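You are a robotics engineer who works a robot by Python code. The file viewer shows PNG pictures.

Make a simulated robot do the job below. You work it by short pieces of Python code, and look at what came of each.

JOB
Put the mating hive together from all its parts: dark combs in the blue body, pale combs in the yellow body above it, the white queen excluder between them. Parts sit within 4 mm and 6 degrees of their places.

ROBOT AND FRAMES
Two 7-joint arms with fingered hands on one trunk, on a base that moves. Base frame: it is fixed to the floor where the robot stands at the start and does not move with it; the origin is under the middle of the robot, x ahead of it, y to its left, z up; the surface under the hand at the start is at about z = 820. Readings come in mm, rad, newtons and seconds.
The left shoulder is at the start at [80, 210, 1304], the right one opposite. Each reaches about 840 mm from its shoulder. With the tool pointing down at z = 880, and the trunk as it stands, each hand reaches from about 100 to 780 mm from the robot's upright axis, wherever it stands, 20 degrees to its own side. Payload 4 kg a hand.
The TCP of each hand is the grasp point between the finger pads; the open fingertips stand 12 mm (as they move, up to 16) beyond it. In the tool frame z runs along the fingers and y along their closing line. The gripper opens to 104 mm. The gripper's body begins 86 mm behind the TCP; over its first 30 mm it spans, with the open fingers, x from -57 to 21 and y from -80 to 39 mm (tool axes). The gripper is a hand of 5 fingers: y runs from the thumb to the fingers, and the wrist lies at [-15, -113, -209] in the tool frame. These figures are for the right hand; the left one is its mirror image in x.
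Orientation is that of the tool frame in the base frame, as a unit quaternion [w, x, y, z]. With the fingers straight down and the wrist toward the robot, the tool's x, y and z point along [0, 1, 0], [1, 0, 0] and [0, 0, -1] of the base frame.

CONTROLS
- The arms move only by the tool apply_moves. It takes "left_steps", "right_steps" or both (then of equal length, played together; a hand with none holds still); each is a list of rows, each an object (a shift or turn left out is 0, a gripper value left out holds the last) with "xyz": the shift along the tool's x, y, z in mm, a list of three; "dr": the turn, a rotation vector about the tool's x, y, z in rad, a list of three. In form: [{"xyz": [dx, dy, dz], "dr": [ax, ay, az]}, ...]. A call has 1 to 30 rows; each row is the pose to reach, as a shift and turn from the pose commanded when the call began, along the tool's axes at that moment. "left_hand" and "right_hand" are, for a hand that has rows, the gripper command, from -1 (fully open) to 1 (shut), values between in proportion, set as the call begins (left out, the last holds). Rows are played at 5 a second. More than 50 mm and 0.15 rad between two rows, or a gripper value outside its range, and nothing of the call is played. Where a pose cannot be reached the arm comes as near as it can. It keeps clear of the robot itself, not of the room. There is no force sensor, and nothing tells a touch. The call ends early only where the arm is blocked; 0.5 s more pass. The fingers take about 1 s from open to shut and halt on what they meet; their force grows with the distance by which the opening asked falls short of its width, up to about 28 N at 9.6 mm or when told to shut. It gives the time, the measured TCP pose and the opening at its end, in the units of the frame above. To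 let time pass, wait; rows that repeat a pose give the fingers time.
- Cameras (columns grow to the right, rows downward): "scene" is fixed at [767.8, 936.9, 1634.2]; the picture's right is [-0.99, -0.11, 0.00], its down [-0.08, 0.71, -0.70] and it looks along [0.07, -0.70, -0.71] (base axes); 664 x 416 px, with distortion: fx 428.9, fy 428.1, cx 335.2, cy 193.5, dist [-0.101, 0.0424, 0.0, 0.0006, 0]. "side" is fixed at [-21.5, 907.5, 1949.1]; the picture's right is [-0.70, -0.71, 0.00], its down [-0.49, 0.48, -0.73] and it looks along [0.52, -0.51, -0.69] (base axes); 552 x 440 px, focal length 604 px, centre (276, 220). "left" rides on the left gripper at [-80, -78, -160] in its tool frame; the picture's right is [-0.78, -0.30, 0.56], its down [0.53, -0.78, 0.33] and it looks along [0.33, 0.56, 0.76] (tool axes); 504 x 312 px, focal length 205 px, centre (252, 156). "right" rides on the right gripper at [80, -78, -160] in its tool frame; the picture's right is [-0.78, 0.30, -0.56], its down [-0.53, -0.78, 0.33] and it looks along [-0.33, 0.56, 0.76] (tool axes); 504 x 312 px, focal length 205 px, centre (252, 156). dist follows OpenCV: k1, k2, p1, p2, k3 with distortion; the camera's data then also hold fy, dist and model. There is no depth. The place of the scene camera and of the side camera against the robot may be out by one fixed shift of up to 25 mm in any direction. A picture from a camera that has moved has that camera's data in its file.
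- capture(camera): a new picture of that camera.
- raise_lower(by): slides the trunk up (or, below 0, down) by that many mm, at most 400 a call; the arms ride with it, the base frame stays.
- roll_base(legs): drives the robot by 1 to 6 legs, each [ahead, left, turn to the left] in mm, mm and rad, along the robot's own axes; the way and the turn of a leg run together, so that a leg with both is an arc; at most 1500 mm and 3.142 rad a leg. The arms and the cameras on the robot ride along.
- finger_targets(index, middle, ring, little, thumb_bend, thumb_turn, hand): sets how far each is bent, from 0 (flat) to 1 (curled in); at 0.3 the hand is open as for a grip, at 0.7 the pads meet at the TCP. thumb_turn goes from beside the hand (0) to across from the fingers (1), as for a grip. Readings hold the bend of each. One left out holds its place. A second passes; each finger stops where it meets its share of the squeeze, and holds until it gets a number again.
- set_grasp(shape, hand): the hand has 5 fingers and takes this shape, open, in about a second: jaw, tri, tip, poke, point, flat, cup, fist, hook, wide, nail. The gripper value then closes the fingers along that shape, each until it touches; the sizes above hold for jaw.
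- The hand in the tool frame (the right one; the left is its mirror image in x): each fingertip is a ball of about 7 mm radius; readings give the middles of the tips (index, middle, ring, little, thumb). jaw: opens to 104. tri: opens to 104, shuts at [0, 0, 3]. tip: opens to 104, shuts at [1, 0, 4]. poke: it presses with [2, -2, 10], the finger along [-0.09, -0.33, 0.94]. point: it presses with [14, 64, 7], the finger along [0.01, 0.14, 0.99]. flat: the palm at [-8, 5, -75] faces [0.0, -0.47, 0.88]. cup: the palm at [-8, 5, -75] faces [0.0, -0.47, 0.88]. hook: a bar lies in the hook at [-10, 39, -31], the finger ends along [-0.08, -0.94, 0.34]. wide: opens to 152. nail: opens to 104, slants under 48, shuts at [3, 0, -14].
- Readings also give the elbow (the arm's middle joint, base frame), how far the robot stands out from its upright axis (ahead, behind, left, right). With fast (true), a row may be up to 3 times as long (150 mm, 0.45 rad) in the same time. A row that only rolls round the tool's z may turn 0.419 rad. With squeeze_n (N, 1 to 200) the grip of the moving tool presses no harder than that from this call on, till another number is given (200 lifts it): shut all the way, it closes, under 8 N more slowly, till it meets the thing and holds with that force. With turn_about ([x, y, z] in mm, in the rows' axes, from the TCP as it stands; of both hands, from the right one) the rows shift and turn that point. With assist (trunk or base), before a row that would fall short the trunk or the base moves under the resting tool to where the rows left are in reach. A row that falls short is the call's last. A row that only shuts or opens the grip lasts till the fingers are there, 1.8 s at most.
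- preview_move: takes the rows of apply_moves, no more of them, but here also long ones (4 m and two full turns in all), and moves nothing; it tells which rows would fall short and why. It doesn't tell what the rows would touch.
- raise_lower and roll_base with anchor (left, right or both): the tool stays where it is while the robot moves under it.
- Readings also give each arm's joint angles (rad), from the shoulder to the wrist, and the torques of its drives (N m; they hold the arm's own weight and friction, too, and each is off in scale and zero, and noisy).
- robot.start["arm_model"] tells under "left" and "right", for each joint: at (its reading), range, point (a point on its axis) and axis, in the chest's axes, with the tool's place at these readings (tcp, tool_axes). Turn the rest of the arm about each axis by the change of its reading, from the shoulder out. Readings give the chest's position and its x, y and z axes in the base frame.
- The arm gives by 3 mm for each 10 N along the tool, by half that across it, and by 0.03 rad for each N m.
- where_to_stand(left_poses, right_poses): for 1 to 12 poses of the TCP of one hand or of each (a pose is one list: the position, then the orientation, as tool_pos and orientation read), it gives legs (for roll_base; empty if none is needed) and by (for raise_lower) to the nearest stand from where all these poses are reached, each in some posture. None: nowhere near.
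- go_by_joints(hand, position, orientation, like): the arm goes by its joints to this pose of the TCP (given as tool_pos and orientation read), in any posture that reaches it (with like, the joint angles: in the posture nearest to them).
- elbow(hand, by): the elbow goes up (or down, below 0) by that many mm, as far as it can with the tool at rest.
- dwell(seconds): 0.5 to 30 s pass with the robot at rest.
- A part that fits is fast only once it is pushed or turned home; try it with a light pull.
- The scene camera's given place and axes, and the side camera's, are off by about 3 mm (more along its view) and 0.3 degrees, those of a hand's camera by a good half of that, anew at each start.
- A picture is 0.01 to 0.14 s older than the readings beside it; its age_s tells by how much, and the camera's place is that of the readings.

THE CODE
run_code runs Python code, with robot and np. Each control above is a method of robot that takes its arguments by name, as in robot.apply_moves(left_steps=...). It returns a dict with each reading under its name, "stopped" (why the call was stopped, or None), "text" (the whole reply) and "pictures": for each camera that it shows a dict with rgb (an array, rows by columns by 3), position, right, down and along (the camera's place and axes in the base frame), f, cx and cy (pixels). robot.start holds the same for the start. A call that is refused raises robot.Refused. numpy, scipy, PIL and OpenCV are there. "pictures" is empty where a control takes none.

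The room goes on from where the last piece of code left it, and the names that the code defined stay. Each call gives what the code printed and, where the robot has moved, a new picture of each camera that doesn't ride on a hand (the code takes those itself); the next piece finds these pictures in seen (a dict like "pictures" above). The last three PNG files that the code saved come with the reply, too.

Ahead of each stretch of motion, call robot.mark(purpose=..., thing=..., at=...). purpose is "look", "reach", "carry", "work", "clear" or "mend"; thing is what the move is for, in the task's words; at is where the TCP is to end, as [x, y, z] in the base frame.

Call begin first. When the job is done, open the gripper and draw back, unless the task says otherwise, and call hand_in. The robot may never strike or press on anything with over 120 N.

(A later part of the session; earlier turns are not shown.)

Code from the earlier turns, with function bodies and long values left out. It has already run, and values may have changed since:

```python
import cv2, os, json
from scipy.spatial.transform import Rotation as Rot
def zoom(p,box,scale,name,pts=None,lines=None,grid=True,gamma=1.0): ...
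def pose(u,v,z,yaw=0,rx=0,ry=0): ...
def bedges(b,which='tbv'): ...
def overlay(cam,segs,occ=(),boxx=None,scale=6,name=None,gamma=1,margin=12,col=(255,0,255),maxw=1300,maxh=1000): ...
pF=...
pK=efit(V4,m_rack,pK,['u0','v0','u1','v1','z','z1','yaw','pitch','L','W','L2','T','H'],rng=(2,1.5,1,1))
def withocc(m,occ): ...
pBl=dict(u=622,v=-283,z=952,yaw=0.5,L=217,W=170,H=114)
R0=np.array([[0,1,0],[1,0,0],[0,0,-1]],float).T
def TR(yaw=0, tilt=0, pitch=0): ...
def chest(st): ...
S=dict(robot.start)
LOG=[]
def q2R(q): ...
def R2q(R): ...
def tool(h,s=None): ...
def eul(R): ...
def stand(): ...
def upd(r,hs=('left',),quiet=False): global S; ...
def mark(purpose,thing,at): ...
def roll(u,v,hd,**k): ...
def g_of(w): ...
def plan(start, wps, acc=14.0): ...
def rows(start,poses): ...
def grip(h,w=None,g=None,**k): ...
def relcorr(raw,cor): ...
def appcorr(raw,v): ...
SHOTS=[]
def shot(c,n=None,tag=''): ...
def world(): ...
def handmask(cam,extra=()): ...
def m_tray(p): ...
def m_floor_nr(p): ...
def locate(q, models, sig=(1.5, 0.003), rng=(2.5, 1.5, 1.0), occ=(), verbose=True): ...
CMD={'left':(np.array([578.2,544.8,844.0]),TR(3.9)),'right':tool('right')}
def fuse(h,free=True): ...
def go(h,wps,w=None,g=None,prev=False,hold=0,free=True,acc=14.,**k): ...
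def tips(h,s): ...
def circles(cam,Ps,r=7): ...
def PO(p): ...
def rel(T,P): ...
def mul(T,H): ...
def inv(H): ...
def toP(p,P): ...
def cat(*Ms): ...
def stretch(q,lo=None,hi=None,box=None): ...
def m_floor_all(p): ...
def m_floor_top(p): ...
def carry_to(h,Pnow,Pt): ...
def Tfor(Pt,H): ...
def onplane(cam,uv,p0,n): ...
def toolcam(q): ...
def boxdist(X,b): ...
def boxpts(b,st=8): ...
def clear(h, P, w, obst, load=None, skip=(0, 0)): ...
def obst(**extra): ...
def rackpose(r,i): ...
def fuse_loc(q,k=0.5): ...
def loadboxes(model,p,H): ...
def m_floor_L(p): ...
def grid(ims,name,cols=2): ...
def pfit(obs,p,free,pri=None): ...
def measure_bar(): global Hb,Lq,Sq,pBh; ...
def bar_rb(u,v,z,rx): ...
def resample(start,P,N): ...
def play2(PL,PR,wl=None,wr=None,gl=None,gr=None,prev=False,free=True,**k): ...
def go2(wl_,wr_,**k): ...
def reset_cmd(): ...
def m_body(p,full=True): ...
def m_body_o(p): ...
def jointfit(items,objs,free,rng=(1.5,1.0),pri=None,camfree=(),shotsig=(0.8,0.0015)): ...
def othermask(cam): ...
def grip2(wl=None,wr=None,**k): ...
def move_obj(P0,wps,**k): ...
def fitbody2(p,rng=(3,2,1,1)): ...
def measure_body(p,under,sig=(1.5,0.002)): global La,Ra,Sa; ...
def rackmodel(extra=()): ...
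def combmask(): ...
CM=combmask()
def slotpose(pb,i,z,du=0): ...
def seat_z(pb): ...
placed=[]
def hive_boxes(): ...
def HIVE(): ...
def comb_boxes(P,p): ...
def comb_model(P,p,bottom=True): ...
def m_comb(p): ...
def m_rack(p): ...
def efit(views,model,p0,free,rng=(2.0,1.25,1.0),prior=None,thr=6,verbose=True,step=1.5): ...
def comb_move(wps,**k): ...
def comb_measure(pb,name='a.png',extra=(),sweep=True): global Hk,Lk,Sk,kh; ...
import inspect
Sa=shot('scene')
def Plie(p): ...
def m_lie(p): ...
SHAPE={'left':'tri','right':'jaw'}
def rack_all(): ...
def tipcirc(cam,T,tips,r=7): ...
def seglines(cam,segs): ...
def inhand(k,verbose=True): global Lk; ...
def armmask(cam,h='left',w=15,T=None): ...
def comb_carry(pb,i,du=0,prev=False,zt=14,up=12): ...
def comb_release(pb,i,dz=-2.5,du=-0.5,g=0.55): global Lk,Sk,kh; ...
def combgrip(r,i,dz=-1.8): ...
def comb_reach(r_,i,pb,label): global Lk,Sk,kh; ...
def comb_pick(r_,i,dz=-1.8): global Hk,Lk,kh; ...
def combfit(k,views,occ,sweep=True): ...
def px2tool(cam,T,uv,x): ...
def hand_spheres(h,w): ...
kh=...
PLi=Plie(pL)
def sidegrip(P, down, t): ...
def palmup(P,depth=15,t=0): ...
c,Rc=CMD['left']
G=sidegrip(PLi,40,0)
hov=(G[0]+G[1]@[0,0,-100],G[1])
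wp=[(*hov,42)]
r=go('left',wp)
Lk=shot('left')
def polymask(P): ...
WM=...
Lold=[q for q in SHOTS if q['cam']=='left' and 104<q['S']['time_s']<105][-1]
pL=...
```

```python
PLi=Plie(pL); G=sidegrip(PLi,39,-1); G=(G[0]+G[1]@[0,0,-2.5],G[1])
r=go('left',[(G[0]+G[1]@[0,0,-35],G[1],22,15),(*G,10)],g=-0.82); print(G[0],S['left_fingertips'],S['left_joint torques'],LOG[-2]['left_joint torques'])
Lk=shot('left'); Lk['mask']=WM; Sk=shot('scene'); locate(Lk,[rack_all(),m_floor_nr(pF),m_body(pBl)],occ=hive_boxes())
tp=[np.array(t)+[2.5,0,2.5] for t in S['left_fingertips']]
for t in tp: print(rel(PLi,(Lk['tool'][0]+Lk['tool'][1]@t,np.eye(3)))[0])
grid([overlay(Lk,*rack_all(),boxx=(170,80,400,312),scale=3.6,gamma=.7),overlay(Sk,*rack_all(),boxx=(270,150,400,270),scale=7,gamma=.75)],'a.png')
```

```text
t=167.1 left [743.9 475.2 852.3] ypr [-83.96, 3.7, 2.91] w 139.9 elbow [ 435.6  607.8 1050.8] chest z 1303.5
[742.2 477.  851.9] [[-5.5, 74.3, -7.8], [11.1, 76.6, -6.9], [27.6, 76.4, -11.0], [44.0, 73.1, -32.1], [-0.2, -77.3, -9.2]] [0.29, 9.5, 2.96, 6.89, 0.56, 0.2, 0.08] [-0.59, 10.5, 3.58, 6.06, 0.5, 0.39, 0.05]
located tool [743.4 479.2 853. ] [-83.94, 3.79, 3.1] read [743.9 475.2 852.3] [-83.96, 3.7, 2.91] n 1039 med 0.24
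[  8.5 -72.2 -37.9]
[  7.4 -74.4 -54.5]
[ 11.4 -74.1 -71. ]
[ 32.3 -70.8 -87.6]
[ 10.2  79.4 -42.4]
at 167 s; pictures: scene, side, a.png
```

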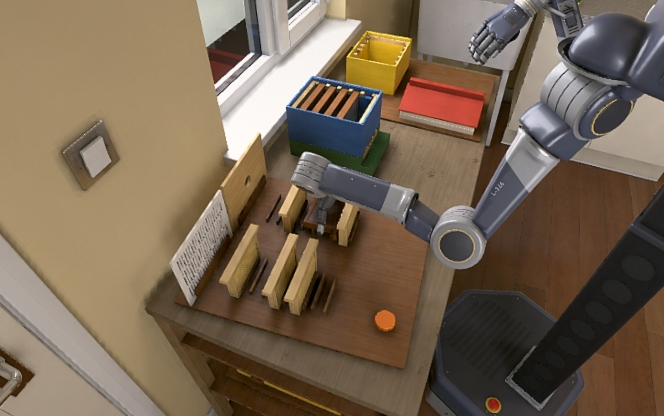

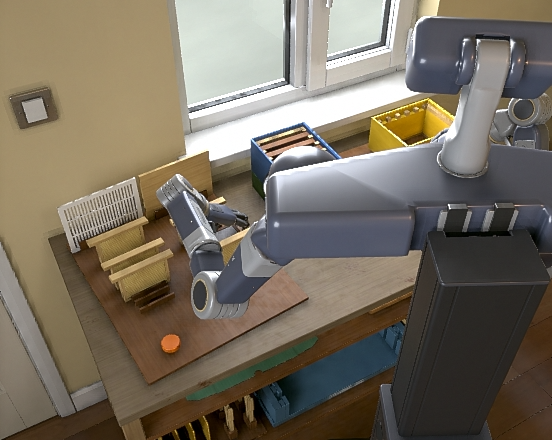

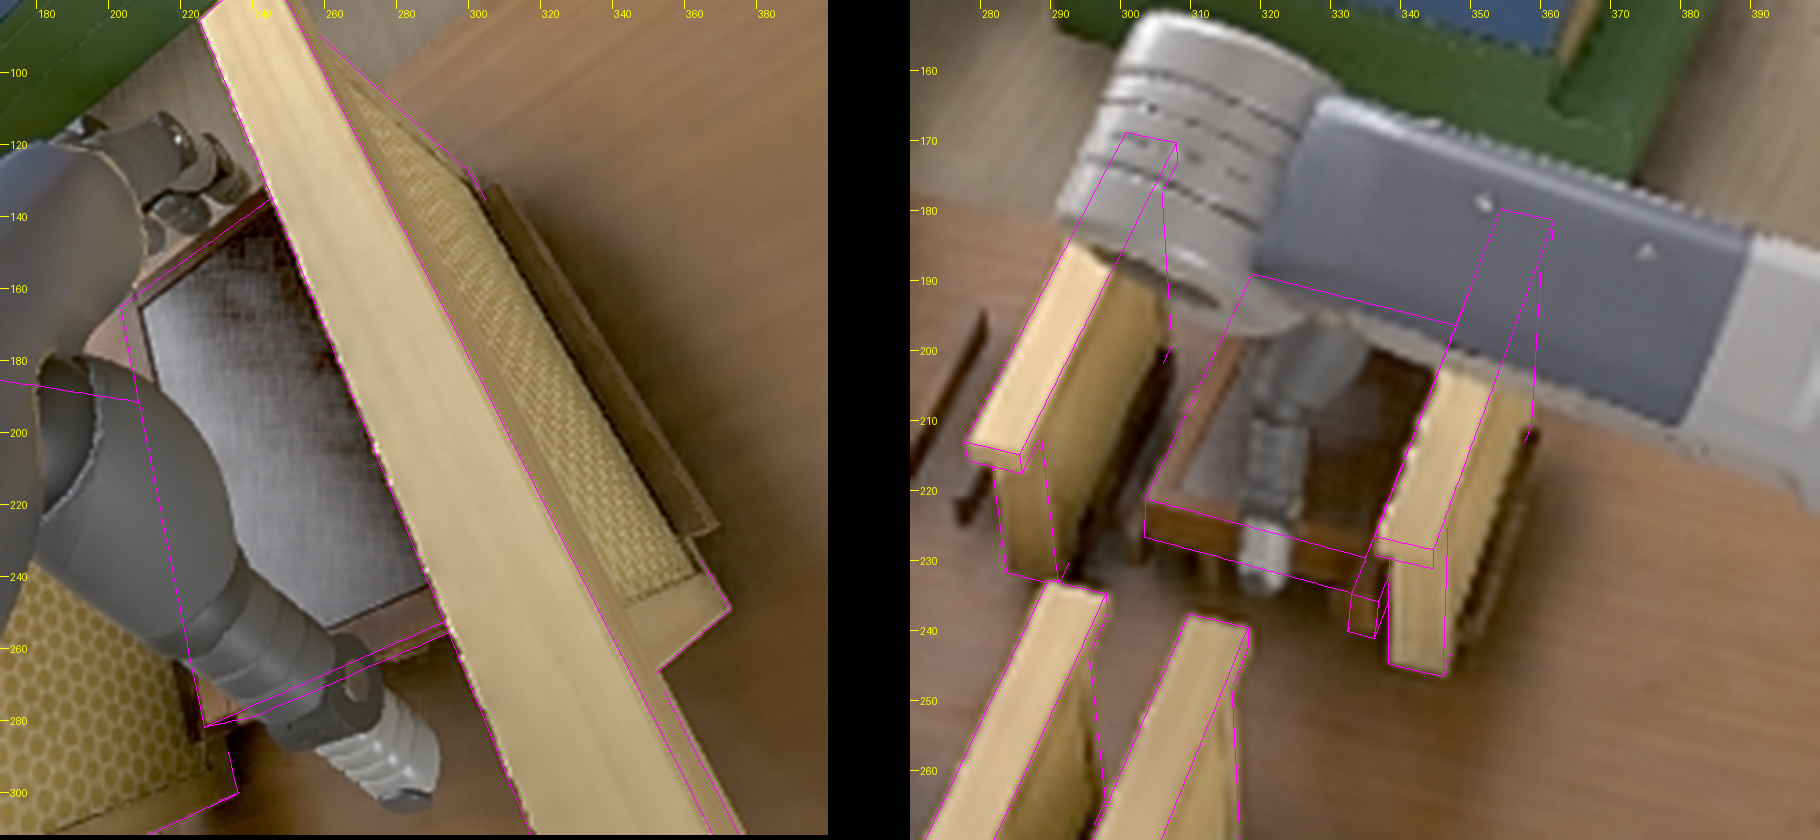

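```python
r=grip('left',g=1.0); print(S['left_bend'])
c,Rc=CMD['left']
if 108<S['left_width']<126:
    r=go('left',[(c+[3,0,18],Rc,8)],free=False); print(S['left_fingertips'])
Lk=shot('left'); Lk['mask']=WM; Sk=shot('scene'); locate(Lk,[m_rack(pK),m_floor_nr(pF),m_body(pBl)],occ=hive_boxes()+m_lie(pL)[1])
pLh=dict(pL,u=pL['u']+3,z=pL['z']+18)
grid([overlay(Lk,*cat(m_rack(pK),m_lie(pLh)),boxx=(170,80,400,312),scale=3.6,gamma=.7),overlay(Sk,*cat(m_rack(pK),m_lie(pLh)),boxx=(270,150,400,270),scale=7,gamma=.75)],'a.png')
```

```text
t=168.8 left [743.5 475.5 854. ] ypr [-83.97, 3.81, 2.9] w 115.1 elbow [ 440.2  605.9 1049.7] chest z 1303.3
[[-6.3, 65.2, -1.4], [10.5, 63.9, 1.8], [27.7, 63.6, -2.5], [42.6, 55.7, -17.8], [-0.7, -66.2, -1.5]]
[0.28, 0.27, 0.27, 0.31, 0.17, 0.97]
t=169.9 left [746.4 475.1 870.1] ypr [-84.21, 3.9, 2.54] w 112.7 elbow [ 443.1  609.9 1052.8] chest z 1303.2
[[-6.3, 65.2, -1.4], [11.2, 65.0, 1.2], [26.6, 64.6, -3.4], [42.6, 55.7, -17.8], [-2.1, -64.6, -0.7]]
located tool [744.8 476.2 870.9] [-84.29, 3.83, 2.67] read [746.4 475.1 870.1] [-84.21, 3.9, 2.54] n 1055 med 0.25
at 170 s; pictures: scene, side, a.png
```

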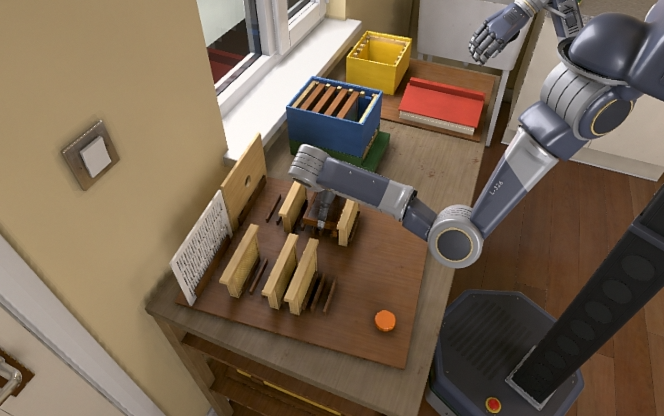

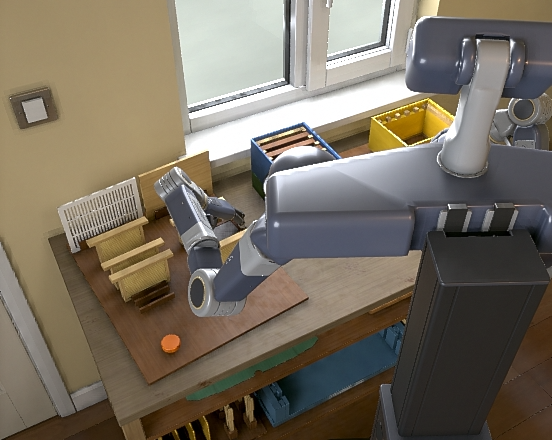

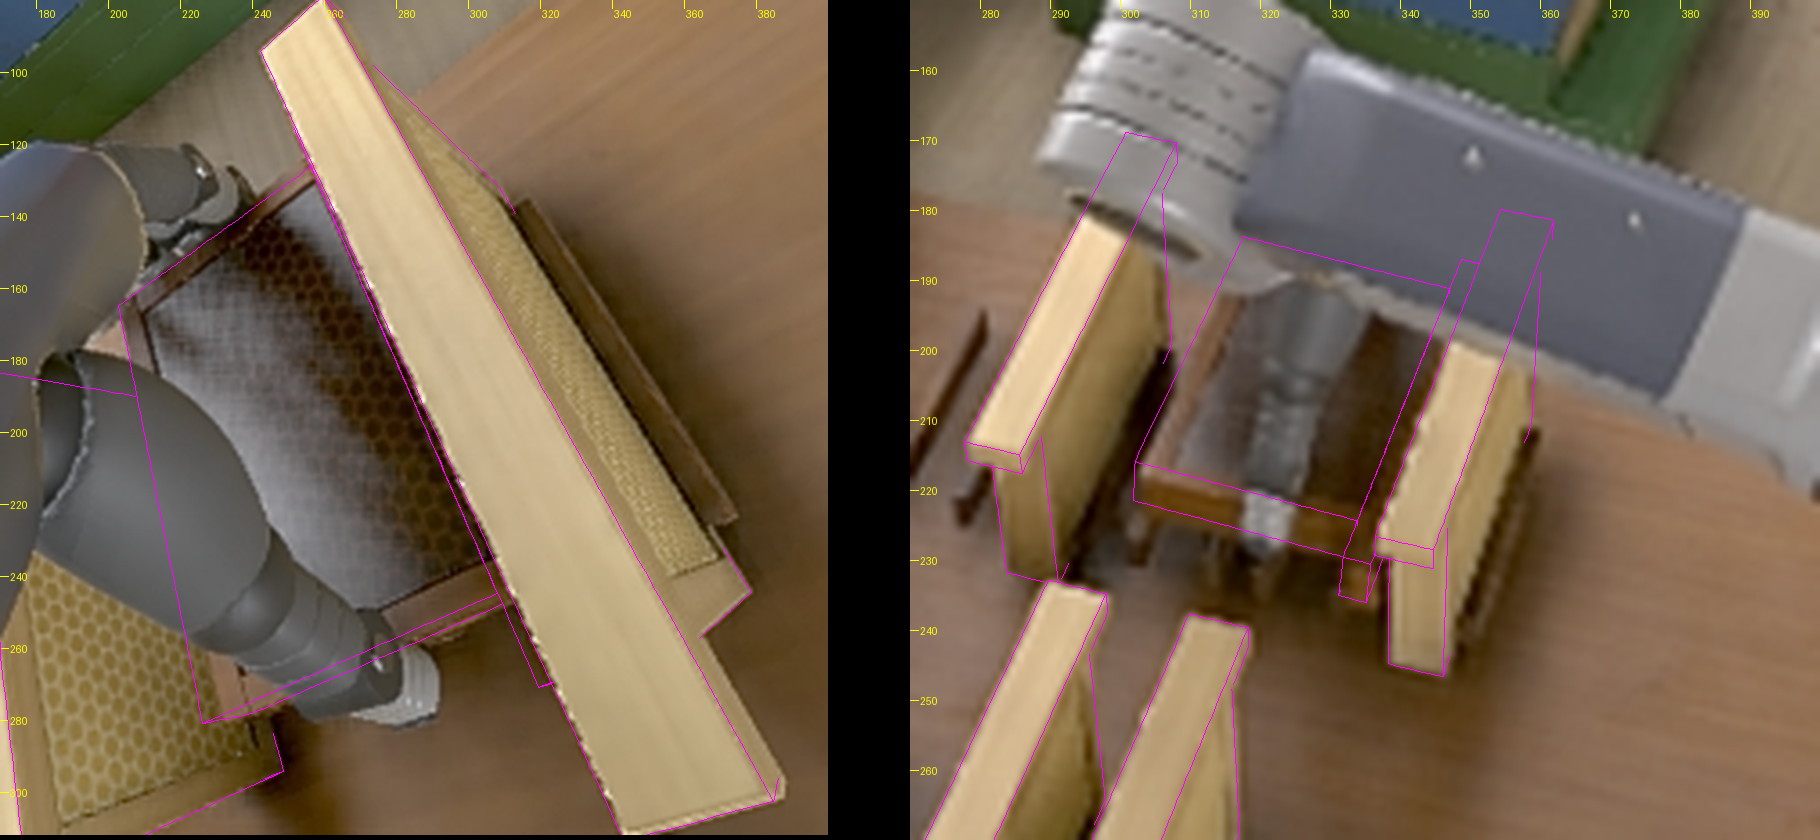

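```python
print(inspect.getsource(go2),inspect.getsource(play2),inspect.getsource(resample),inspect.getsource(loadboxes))
WM2=polymask([(0,198),(58,198),(135,142),(170,114),(225,114),(244,130),(240,142),(216,154),(214,166),(204,176),(226,186),(244,208),(250,232),(296,258),(296,286),(250,286),(178,243),(165,275),(135,312),(0,312)])
Lk['mask']=WM2; Sk['mask']=polymask([(0,0),(1,0),(0,1)]).any()&np.zeros((416,664),bool); Sk['mask'][:196,280:400]=True; Sk['mask'][:232,316:326]=True;Sk['mask'][:206,316:400]=True
pLh=efit([Lk,Sk],withocc(m_lie,m_rack(pK)[1]),pLh,['u','v','z','yaw','rx','ry'],rng=(3,2,1.25,1),prior=dict(u=2,v=2,z=2,rx=2,ry=2,yaw=2))
Hs=rel(Lk['tool'],Plie(pLh)); print(Hs[0],Hs[1].round(3))
grid([overlay(Lk,*cat(m_rack(pK),m_lie(pLh)),boxx=(170,80,400,312),scale=3.6,gamma=.7),overlay(Sk,*cat(m_rack(pK),m_lie(pLh)),boxx=(270,150,400,270),scale=7,gamma=.75)],'a.png')
```

```text
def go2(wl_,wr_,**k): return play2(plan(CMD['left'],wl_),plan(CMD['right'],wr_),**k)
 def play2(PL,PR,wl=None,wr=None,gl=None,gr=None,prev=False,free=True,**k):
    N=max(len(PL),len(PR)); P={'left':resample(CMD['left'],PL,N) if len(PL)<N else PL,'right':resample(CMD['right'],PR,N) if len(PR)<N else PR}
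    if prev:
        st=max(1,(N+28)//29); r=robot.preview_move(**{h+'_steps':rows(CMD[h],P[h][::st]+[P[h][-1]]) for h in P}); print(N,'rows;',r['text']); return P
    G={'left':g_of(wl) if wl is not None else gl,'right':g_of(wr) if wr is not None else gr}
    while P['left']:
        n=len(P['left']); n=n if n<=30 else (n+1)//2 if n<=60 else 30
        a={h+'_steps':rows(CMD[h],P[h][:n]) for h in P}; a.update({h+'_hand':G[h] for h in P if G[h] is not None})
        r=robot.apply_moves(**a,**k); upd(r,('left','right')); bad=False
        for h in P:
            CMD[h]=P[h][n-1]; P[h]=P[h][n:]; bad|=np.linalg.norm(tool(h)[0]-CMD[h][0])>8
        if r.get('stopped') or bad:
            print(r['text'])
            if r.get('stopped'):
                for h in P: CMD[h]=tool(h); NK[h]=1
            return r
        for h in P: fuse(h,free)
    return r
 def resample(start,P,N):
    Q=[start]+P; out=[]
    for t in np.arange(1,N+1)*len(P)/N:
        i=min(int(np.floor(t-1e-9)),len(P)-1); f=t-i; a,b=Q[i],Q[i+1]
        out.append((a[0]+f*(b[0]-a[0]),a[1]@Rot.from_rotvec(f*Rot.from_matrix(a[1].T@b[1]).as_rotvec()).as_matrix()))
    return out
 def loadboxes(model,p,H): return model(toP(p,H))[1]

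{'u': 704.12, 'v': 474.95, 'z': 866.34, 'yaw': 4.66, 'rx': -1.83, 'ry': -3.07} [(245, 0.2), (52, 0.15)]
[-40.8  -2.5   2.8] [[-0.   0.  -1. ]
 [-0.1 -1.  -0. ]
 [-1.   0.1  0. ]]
at 170 s; pictures: a.png
```

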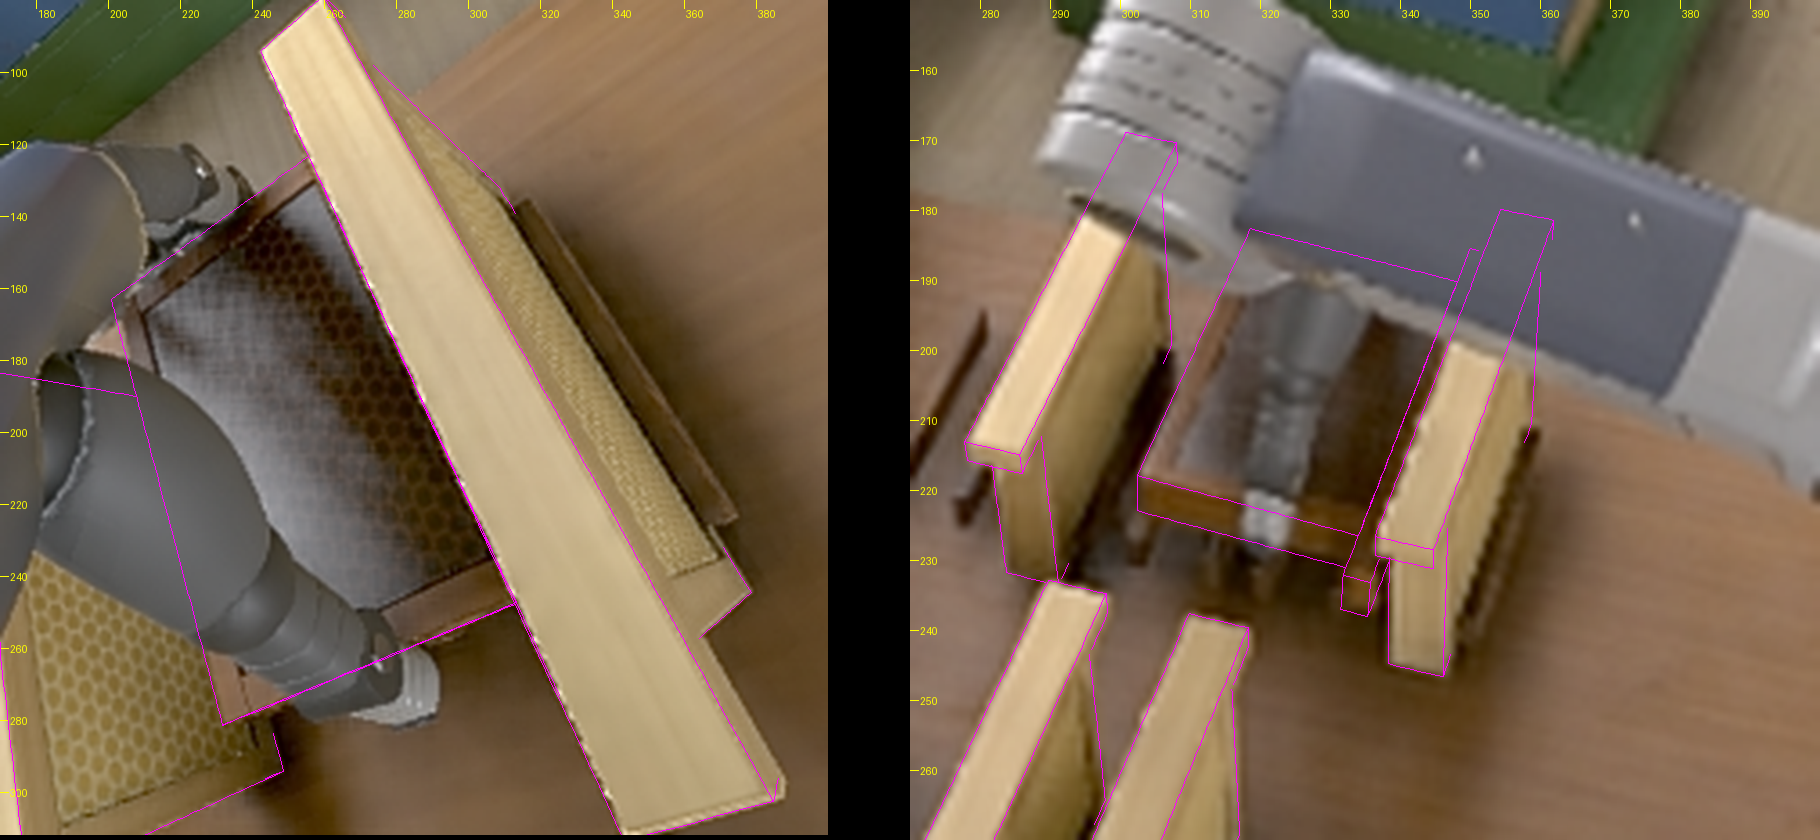

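```python
Hs=rel(Lk['tool'],Plie(dict(pL,u=pL['u']+1.8,z=pL['z']+17.5,rx=2))); print(Hs[0])
Ch=pose(575,325,1035,55); TLh=Tfor(Ch,Hs); c,Rc=CMD['left']
wl=[(c+[7,0,14],Rc,10,6),(c+[7,0,100],Rc,24,30),(np.array([690,440,1010.]),Rc@Rot.from_rotvec(0.33*Rot.from_matrix(Rc.T@TLh[1]).as_rotvec()).as_matrix(),36,40),(*TLh,36)]
wr=[(Ch[0]+[0,0,62],TR(55),40)]
PLp=plan(CMD['left'],wl); PRp=plan(CMD['right'],wr); PRp=[CMD['right']]*(len(PLp)-len(PRp)-0)+PRp
ld=list(comb_boxes(Hs,pK))
clear('left',PLp,120,obst(**HIVE()),load=ld); clear('right',PRp,44,obst(**HIVE()))
def mutual(PL,PR,wl,wr,load=None,owner='left'):
    A=hand_spheres('left',wl); B=hand_spheres('right',wr); out=[]; lo=[]
    for (p,R),(q,Q) in zip(PL,PR):
        a=A[:,:3]@R.T+p; b=B[:,:3]@Q.T+q
        out.append((np.linalg.norm(a[:,None]-b[None],axis=2)-A[:,3:4]-B[:,3][None]).min())
        if load:
            X,rr=((b-p)@R,B[:,3]) if owner=='left' else ((a-q)@Q,A[:,3]); lo.append(min((boxdist(X,bx)-rr).min() for bx in load))
    print('hand-hand',np.round(out),'other hand-load',np.round(lo))
mutual(PLp,PRp,120,44,ld); play2(PLp,PRp,prev=True);
```

```text
[-39.8  -0.7   4.7]
23 rows; clearance: {('table', 'hand'): (39.1, 0), ('table', 'load'): (39.2, 0), ('rack', 'hand'): (16.0, 1.5), ('rack', 'load'): (9.4, 0), ('blue', 'hand'): (43.4, 16)}
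23 rows; clearance: {}
hand-hand [453. 449. 439. 430. 421. 406. 394. 382. 371. 361. 351. 341. 324. 295. 255. 213. 174. 139. 109.  89.  83.  83.  82.] other hand-load [448. 442. 431. 420. 408. 391. 378. 365. 353. 341. 329. 318. 300. 270. 230. 188. 149. 116.  84.  59.  48.  48.  51.]
23 rows; every row is in reach
left fingertips at the last pose, as now bent (base frame): [[685.0, 108.0, 1001.0], [684.0, 107.0, 984.0], [686.0, 109.0, 968.0], [693.0, 125.0, 952.0], [606.0, 211.0, 997.0]]
right fingertips at the last pose, as now bent (base frame): [[661.0, 180.0, 1093.0], [671.0, 167.0, 1094.0], [683.0, 154.0, 1097.0], [693.0, 145.0, 1109.0], [619.0, 138.0, 1095.0]]
at 170 s; pictures: scene, side
```

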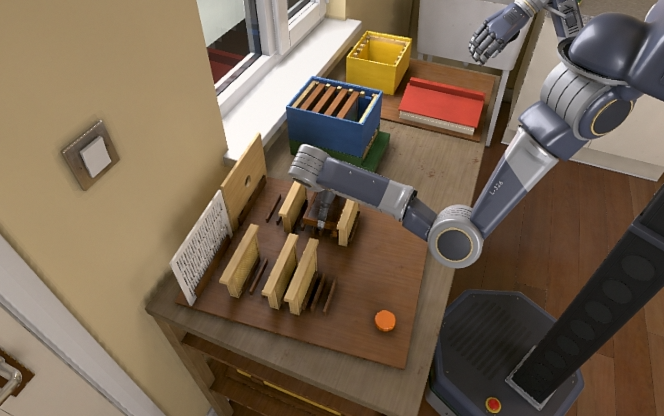

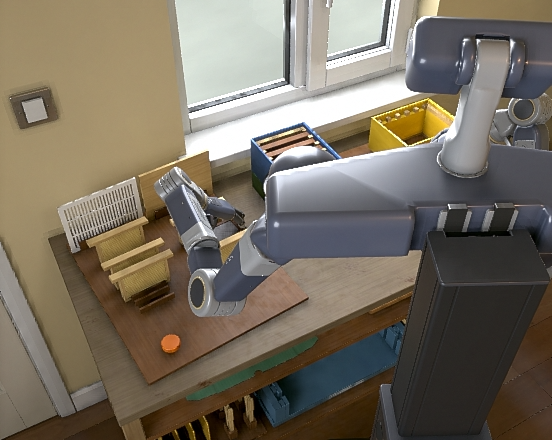

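```python
mark('mend','fallen dark comb',TLh[0]); r=play2(PLp,PRp); print(S['left_fingertips'])
r=robot.set_grasp(shape='tri',hand='right'); upd(r,('right',)); SHAPE['right']='tri'; print(S['right_fingertips'])
Lk=shot('left'); Rk=shot('right',6); Sk=shot('scene',4)
kh=toP(dict(kh),mul(tool('left'),Hs)); print(kh)
M=m_comb(kh)
grid([overlay(Lk,*M,boxx=(0,0,504,312),scale=2,gamma=.7),overlay(Rk,*M,boxx=(0,0,504,312),scale=2,gamma=.7),overlay(Sk,*M,margin=40,gamma=.75,maxw=1000,maxh=620)],'a.png')
```

```text
t=175.1 left [579.9 328.  994.7] ypr [-37.02, 0.06, -91.18] w 111.3 elbow [ 319.6  508.1 1002.5] chest z 1303.6
t=175.1 right [ 576.8  325.7 1096.5] ypr [54.88, 0.05, 0.1] w 44.9 elbow [ 349.5   74.5 1114.3] chest z 1303.6
[[-6.3, 62.6, 0.3], [10.7, 63.3, 2.4], [26.9, 61.8, -0.2], [42.6, 55.7, -17.8], [-1.5, -67.9, -1.2]]
t=176.0 right [ 576.6  325.8 1096.7] ypr [54.88, 0.05, 0.1] w 98.7 elbow [ 349.5   74.5 1114.3] chest z 1303.6
[[9.1, 58.5, 3.5], [-8.3, 59.5, 4.2], [-25.8, -6.5, -54.2], [-36.0, -9.0, -56.9], [0.5, -59.0, 1.8]]
{'u': np.float64(576.2953033718323), 'v': np.float64(324.93396565476723), 'z': np.float64(1034.351304745313), 'yaw': np.float64(54.79907905850805), 'rx': np.float64(0.2219979746088164), 'ry': np.float64(0.2040845717850233)}
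at 176 s; pictures: scene, side
```

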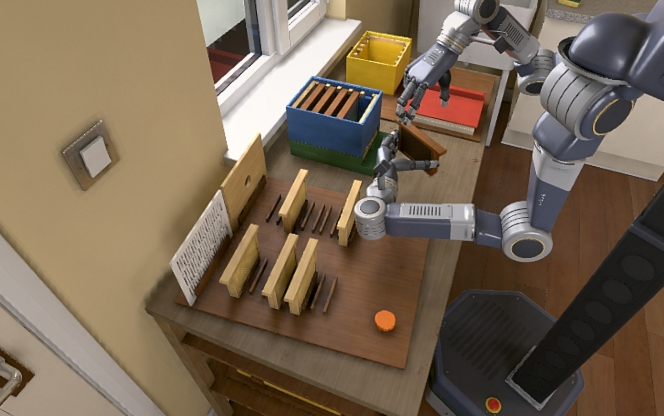

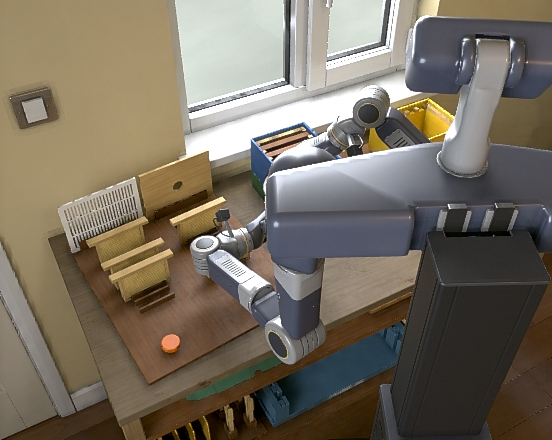

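View a.png

```text
The path a.png is not an absolute path, it should start with `/`. Maybe you meant /a.png?
```

```python
print(os.getcwd())
grid([overlay(Lk,*M,boxx=(130,60,430,312),scale=2.6,gamma=.7),overlay(Rk,*M,boxx=(80,60,380,312),scale=2.6,gamma=.7)],'b.png')
overlay(Sk,*M,margin=30,gamma=.75,maxw=900,maxh=800,name='c.png')
```

```text
/workdir/runs/start0
at 176 s; pictures: b.png, c.png
```

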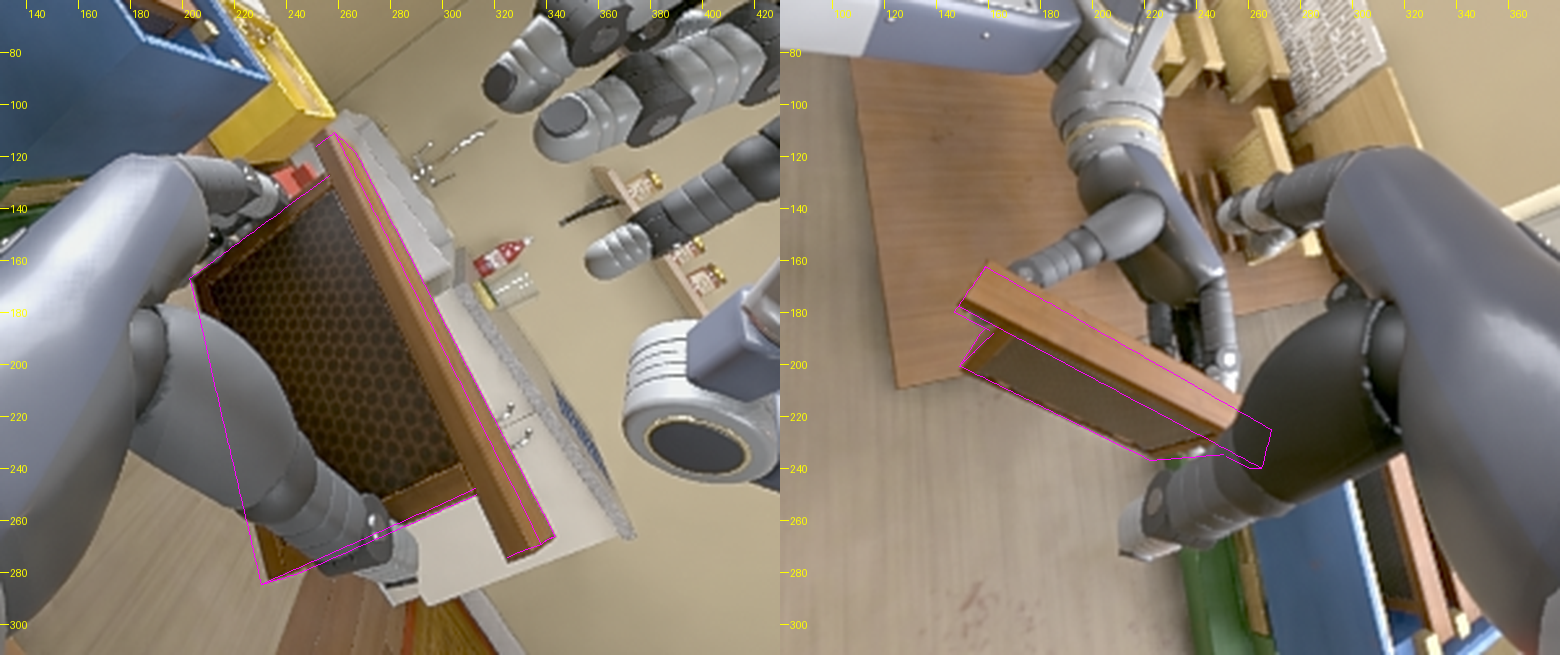

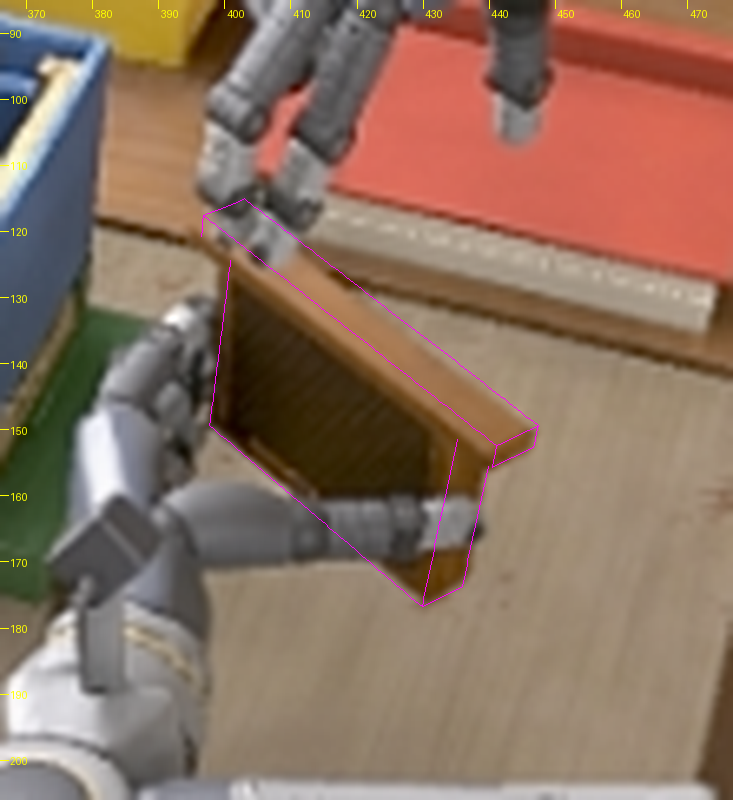

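```python
pL=None
Lk['mask']=WM2|polymask([(310,60),(310,130),(350,180),(365,250),(504,312),(504,0),(340,0)])
Rk['mask']=handmask('right')|polymask([(0,0),(0,95),(180,100),(165,165),(250,215),(262,160),(240,0)])
locate(Rk,[m_rack(pK),m_floor_nr(pF),m_body(pBl)]+[m_comb(k) for k in placed],occ=m_comb(kh)[1],sig=(2,0.004),rng=(3,2,1.25,1))
locate(Lk,[m_floor_nr(pF),m_body(pBl)],occ=m_comb(kh)[1]+hive_boxes(),sig=(1.5,0.003),rng=(3,2,1.25,1))
Sk['mask']=np.zeros((416,664),bool); Sk['mask'][:125,390:416]=True; Sk['mask'][157:172,380:441]=True; Sk['mask'][128:160,370:399]=True
def m_combfull(p):
    t,b=comb_boxes(PO(p),pK); return bedges(t,'tvb')+bedges(b,'vb'),[t,b]
for vs in([Rk,Sk],[Lk,Sk],[Lk,Rk,Sk]):
    k5=efit(vs,m_combfull,kh,['u','v','z','yaw','rx','ry'],rng=(3,2,1.25,1),prior=dict(u=3,v=3,z=3,yaw=3,rx=3,ry=3))
M=cat(m_combfull(k5),m_body(pBl),m_rack(pK))
grid([overlay(Lk,*M,boxx=(130,60,430,312),scale=2.6,gamma=.7),overlay(Rk,*M,boxx=(80,60,380,312),scale=2.6,gamma=.7)],'b.png')
overlay(Sk,*m_combfull(k5),margin=30,gamma=.75,maxw=900,maxh=800,name='c.png'); print(CMD['right'][0],CMD['left'][0])
```

```text
located tool [ 577.4  326.2 1095.3] [55.0, -0.12, 0.23] read [ 576.6  325.8 1096.7] [54.88, 0.05, 0.1] n 399 med 0.22
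located tool [578.9 330.9 994.1] [-36.92, -0.25, -91.49] read [579.1 327.6 994.5] [-37.02, 0.06, -91.18] n 544 med 0.23
{'u': 580.44, 'v': 330.07, 'z': 1035.37, 'yaw': 56.79, 'rx': 0.14, 'ry': 4.39} [(196, 0.14), (99, 0.33)]
{'u': 578.18, 'v': 328.21, 'z': 1033.87, 'yaw': 55.66, 'rx': -0.3, 'ry': 3.46} [(307, 0.13), (100, 0.26)]
{'u': 578.94, 'v': 329.3, 'z': 1034.19, 'yaw': 56.44, 'rx': -0.46, 'ry': 3.22} [(304, 0.14), (129, 0.13), (103, 0.34)]
[ 575.9  325.4 1096.8] [578.5 327.8 995. ]
at 176 s; pictures: b.png, c.png
```

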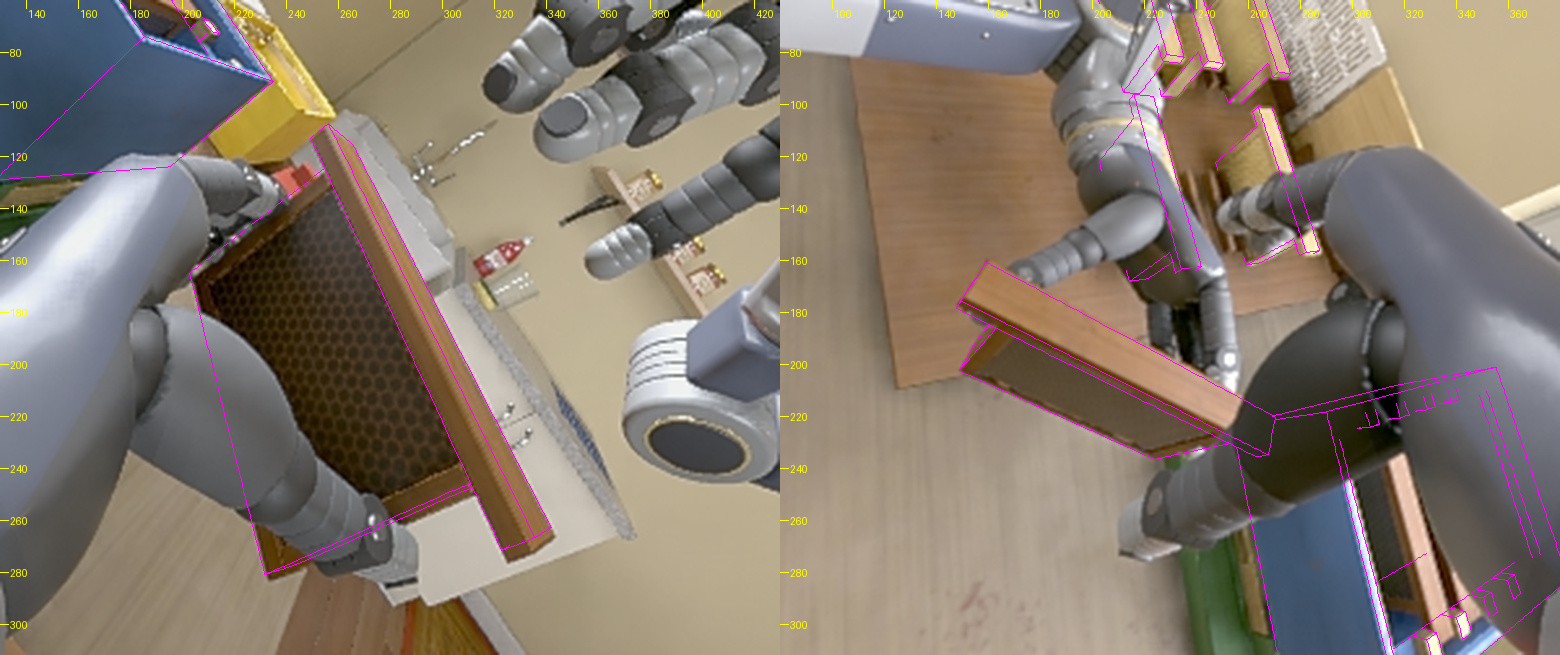

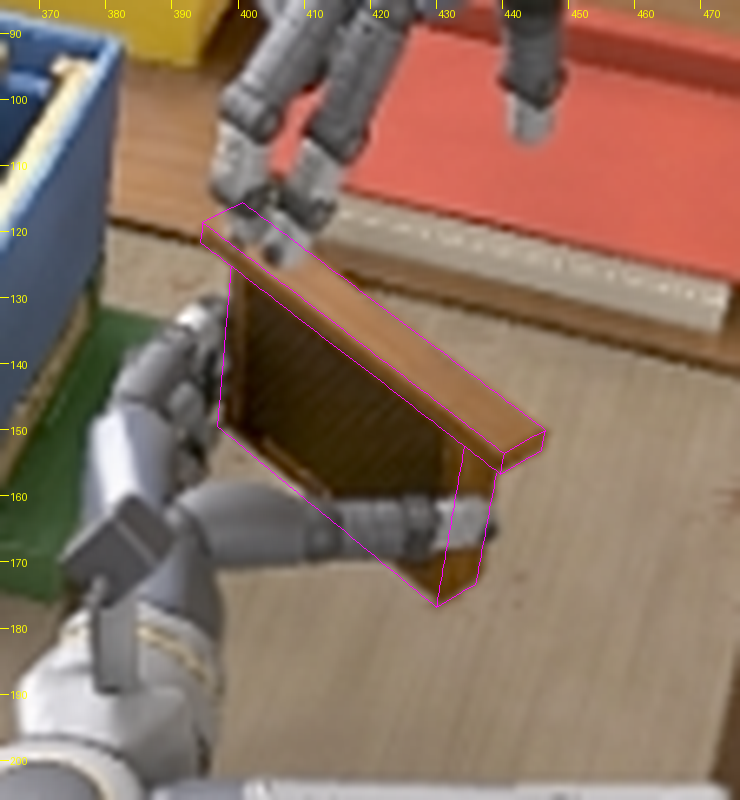

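```python
kh=dict(k5,u=579.3,v=329.3,z=1034.3,ry=3.5); fuse_loc(Rk,0.6); P=PO(kh)
G=(P[0]+P[1]@[0,0,-0.8],P[1]@TR(0.5)); mark('mend','fallen dark comb',G[0])
r=go('right',[(G[0]+P[1]@[0,0,22],G[1],12,8),(*G,9)],g=0.45); print(S['right_fingertips'],S['right_joint torques'],LOG[-2]['right_joint torques'])
Lk=shot('left'); Rk=shot('right',6); Sk=shot('scene',4)
CMR=CM[:,::-1]; Rk['mask']=CMR|polymask([(0,0),(0,60),(150,60),(150,130),(250,200),(262,130),(240,0)])
locate(Rk,[m_rack(pK),m_floor_nr(pF),m_body(pBl)]+[m_comb(k) for k in placed],occ=m_comb(kh)[1],sig=(2,0.004),rng=(3,2,1.25,1))
Rk['mask']=CMR
k6=efit([Rk],m_comb,kh,['u','v','z','yaw','ry'],rng=(3,2,1.25,1),prior=dict(u=2,v=2,z=1,yaw=2,ry=2)); print(rel(Rk['tool'],PO(k6))[0])
grid([overlay(Lk,*m_comb(k6),boxx=(200,90,400,290),scale=3.6,gamma=.7),overlay(Rk,*m_comb(k6),boxx=(130,90,330,290),scale=3.6,gamma=.7),overlay(Sk,*m_comb(k6),margin=12,gamma=.75,maxw=720,maxh=720)],'b.png',cols=3)
```

```text
t=177.9 right [ 578.7  328.  1032.8] ypr [56.87, 3.55, -0.23] w 30.1 elbow [ 333.8   78.3 1096.1] chest z 1303.6
[[8.2, 22.0, 4.0], [-8.3, 21.1, 4.8], [-24.7, -6.8, -54.8], [-36.1, -7.6, -62.4], [0.4, -21.9, 2.7]] [0.07, 9.95, 2.04, 6.32, 0.14, 0.76, 0.05] [-0.3, 10.34, 2.19, 4.91, 0.25, 0.84, -0.03]
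located tool [ 578.8  329.5 1032.9] [56.92, 3.47, -0.27] read [ 578.7  328.  1032.8] [56.87, 3.55, -0.23] n 466 med 0.19
{'u': 580.23, 'v': 332.15, 'z': 1032.88, 'yaw': 56.69, 'ry': 5.09} [(200, 0.13)]
[ 0.2  3.  -0.1]
at 178 s; pictures: scene, side
```

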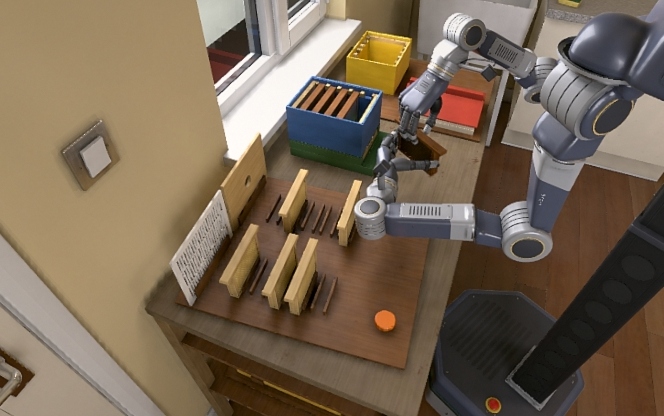

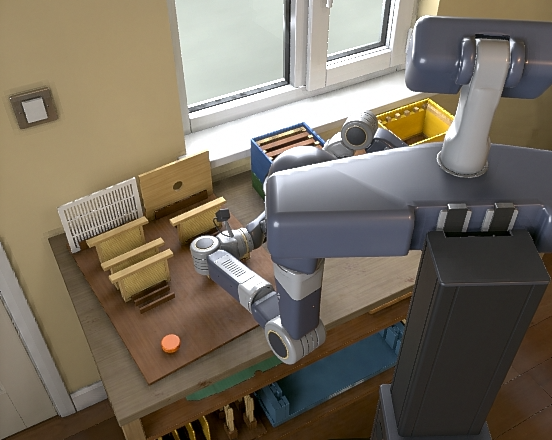

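```python
tp=[S['right_fingertips'][i] for i in(0,1,4)]
grid([zoom(Lk,(220,110,380,280),5,None,lines=tipcirc(Lk,Rk['tool'],tp),gamma=.7),overlay(Rk,*m_comb(k6),boxx=(140,100,320,270),scale=5,gamma=.7)],'b.png')
```

```text
at 178 s; pictures: b.png
```

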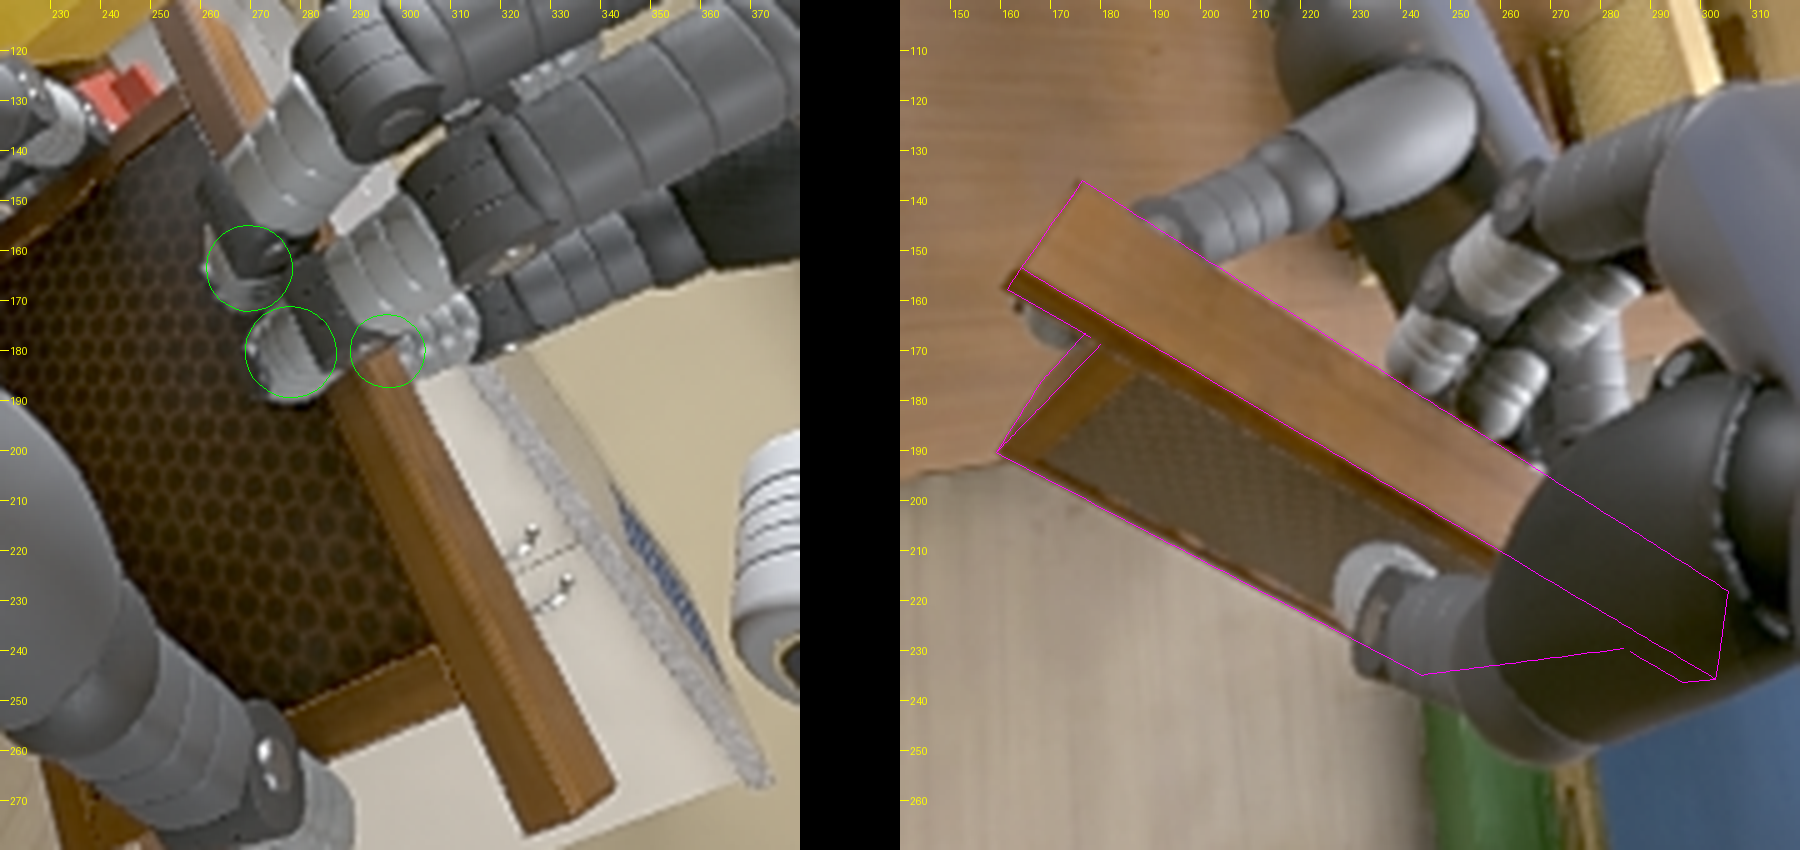

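```python
r=grip('right',g=1.0)
if 10<S['right_width']<18:
    mark('clear','fallen dark comb',CMD['left'][0]+CMD['left'][1]@[0,0,-60]); r=grip('left',g=-0.88); upd(r,('right',)); print(S['right_fingertips'])
Lk=shot('left'); Rk=shot('right',6); Sk=shot('scene',4)
Rk['mask']=CMR|polymask([(0,0),(0,60),(150,60),(150,130),(250,200),(262,130),(240,0)])
locate(Rk,[m_rack(pK),m_floor_nr(pF),m_body(pBl)]+[m_comb(k) for k in placed],occ=m_comb(kh)[1],sig=(2,0.004),rng=(3,2,1.25,1)); Rk['mask']=CMR
Lk['mask']=WM|polymask([(255,100),(255,195),(310,195),(365,250),(504,312),(504,0),(300,0)])
locate(Lk,[m_floor_nr(pF),m_body(pBl)],occ=m_comb(kh)[1]+hive_boxes(),sig=(1.5,0.003),rng=(3,2,1.25,1))
Sk['mask']=armmask(Sk,'right')|armmask(Sk,'left',140)
k6=efit([Lk,Rk,Sk],m_combfull,kh,['u','v','z','yaw','rx','ry'],rng=(3,2,1.25,1),prior=dict(u=3,v=3,z=2,yaw=3,rx=2,ry=3)); Hk=rel(Rk['tool'],PO(k6)); print(Hk[0],np.degrees(Rot.from_matrix(R0@Hk[1]).as_rotvec()))
grid([overlay(Lk,*m_combfull(k6),boxx=(190,100,380,300),scale=4.2,gamma=.7),overlay(Rk,*m_comb(k6),boxx=(140,100,320,270),scale=5,gamma=.7)],'b.png')
```

```text
t=179.4 right [ 578.7  328.4 1032.9] ypr [57.02, 3.55, -0.22] w 15.0 elbow [ 333.8   78.3 1096.1] chest z 1303.6
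[[8.5, 16.2, 3.0], [-8.4, 16.1, 4.0], [-24.8, -7.2, -61.4], [-36.7, -7.4, -66.8], [0.7, -12.8, 2.2]]
t=181.6 left [578.6 327.7 993.7] ypr [-37.02, -0.15, -91.08] w 141.9 elbow [ 316.2  507.4 1003.4] chest z 1303.6
[[-6.4, 78.0, -9.5], [10.8, 78.0, -8.1], [27.1, 78.8, -12.7], [45.6, 74.3, -33.9], [-0.1, -79.7, -11.4]]
t=181.6 right [ 578.6  328.3 1032.9] ypr [56.87, 3.55, -0.23] w 14.5 elbow [ 333.8   78.3 1096.1] chest z 1303.6
[[8.5, 16.2, 3.0], [-7.4, 15.4, 5.0], [-25.4, -4.7, -64.8], [-36.8, -6.4, -70.9], [1.1, -13.0, 2.3]]
located tool [ 578.8  329.8 1033.1] [56.92, 3.46, -0.25] read [ 578.6  328.3 1032.9] [56.87, 3.55, -0.23] n 484 med 0.19
located tool [576.  331.8 994.8] [-36.99, -0.21, -91.08] read [578.6 327.7 993.7] [-37.02, -0.15, -91.08] n 560 med 0.21
{'u': 578.64, 'v': 331.89, 'z': 1036.41, 'yaw': 55.51, 'rx': -0.74, 'ry': 5.58} [(118, 0.22), (267, 0.14), (70, 0.16)]
[ 1.3  1.5 -3.5] [-0.4  2.1 -1.4]
at 182 s; pictures: scene, side, b.png
```

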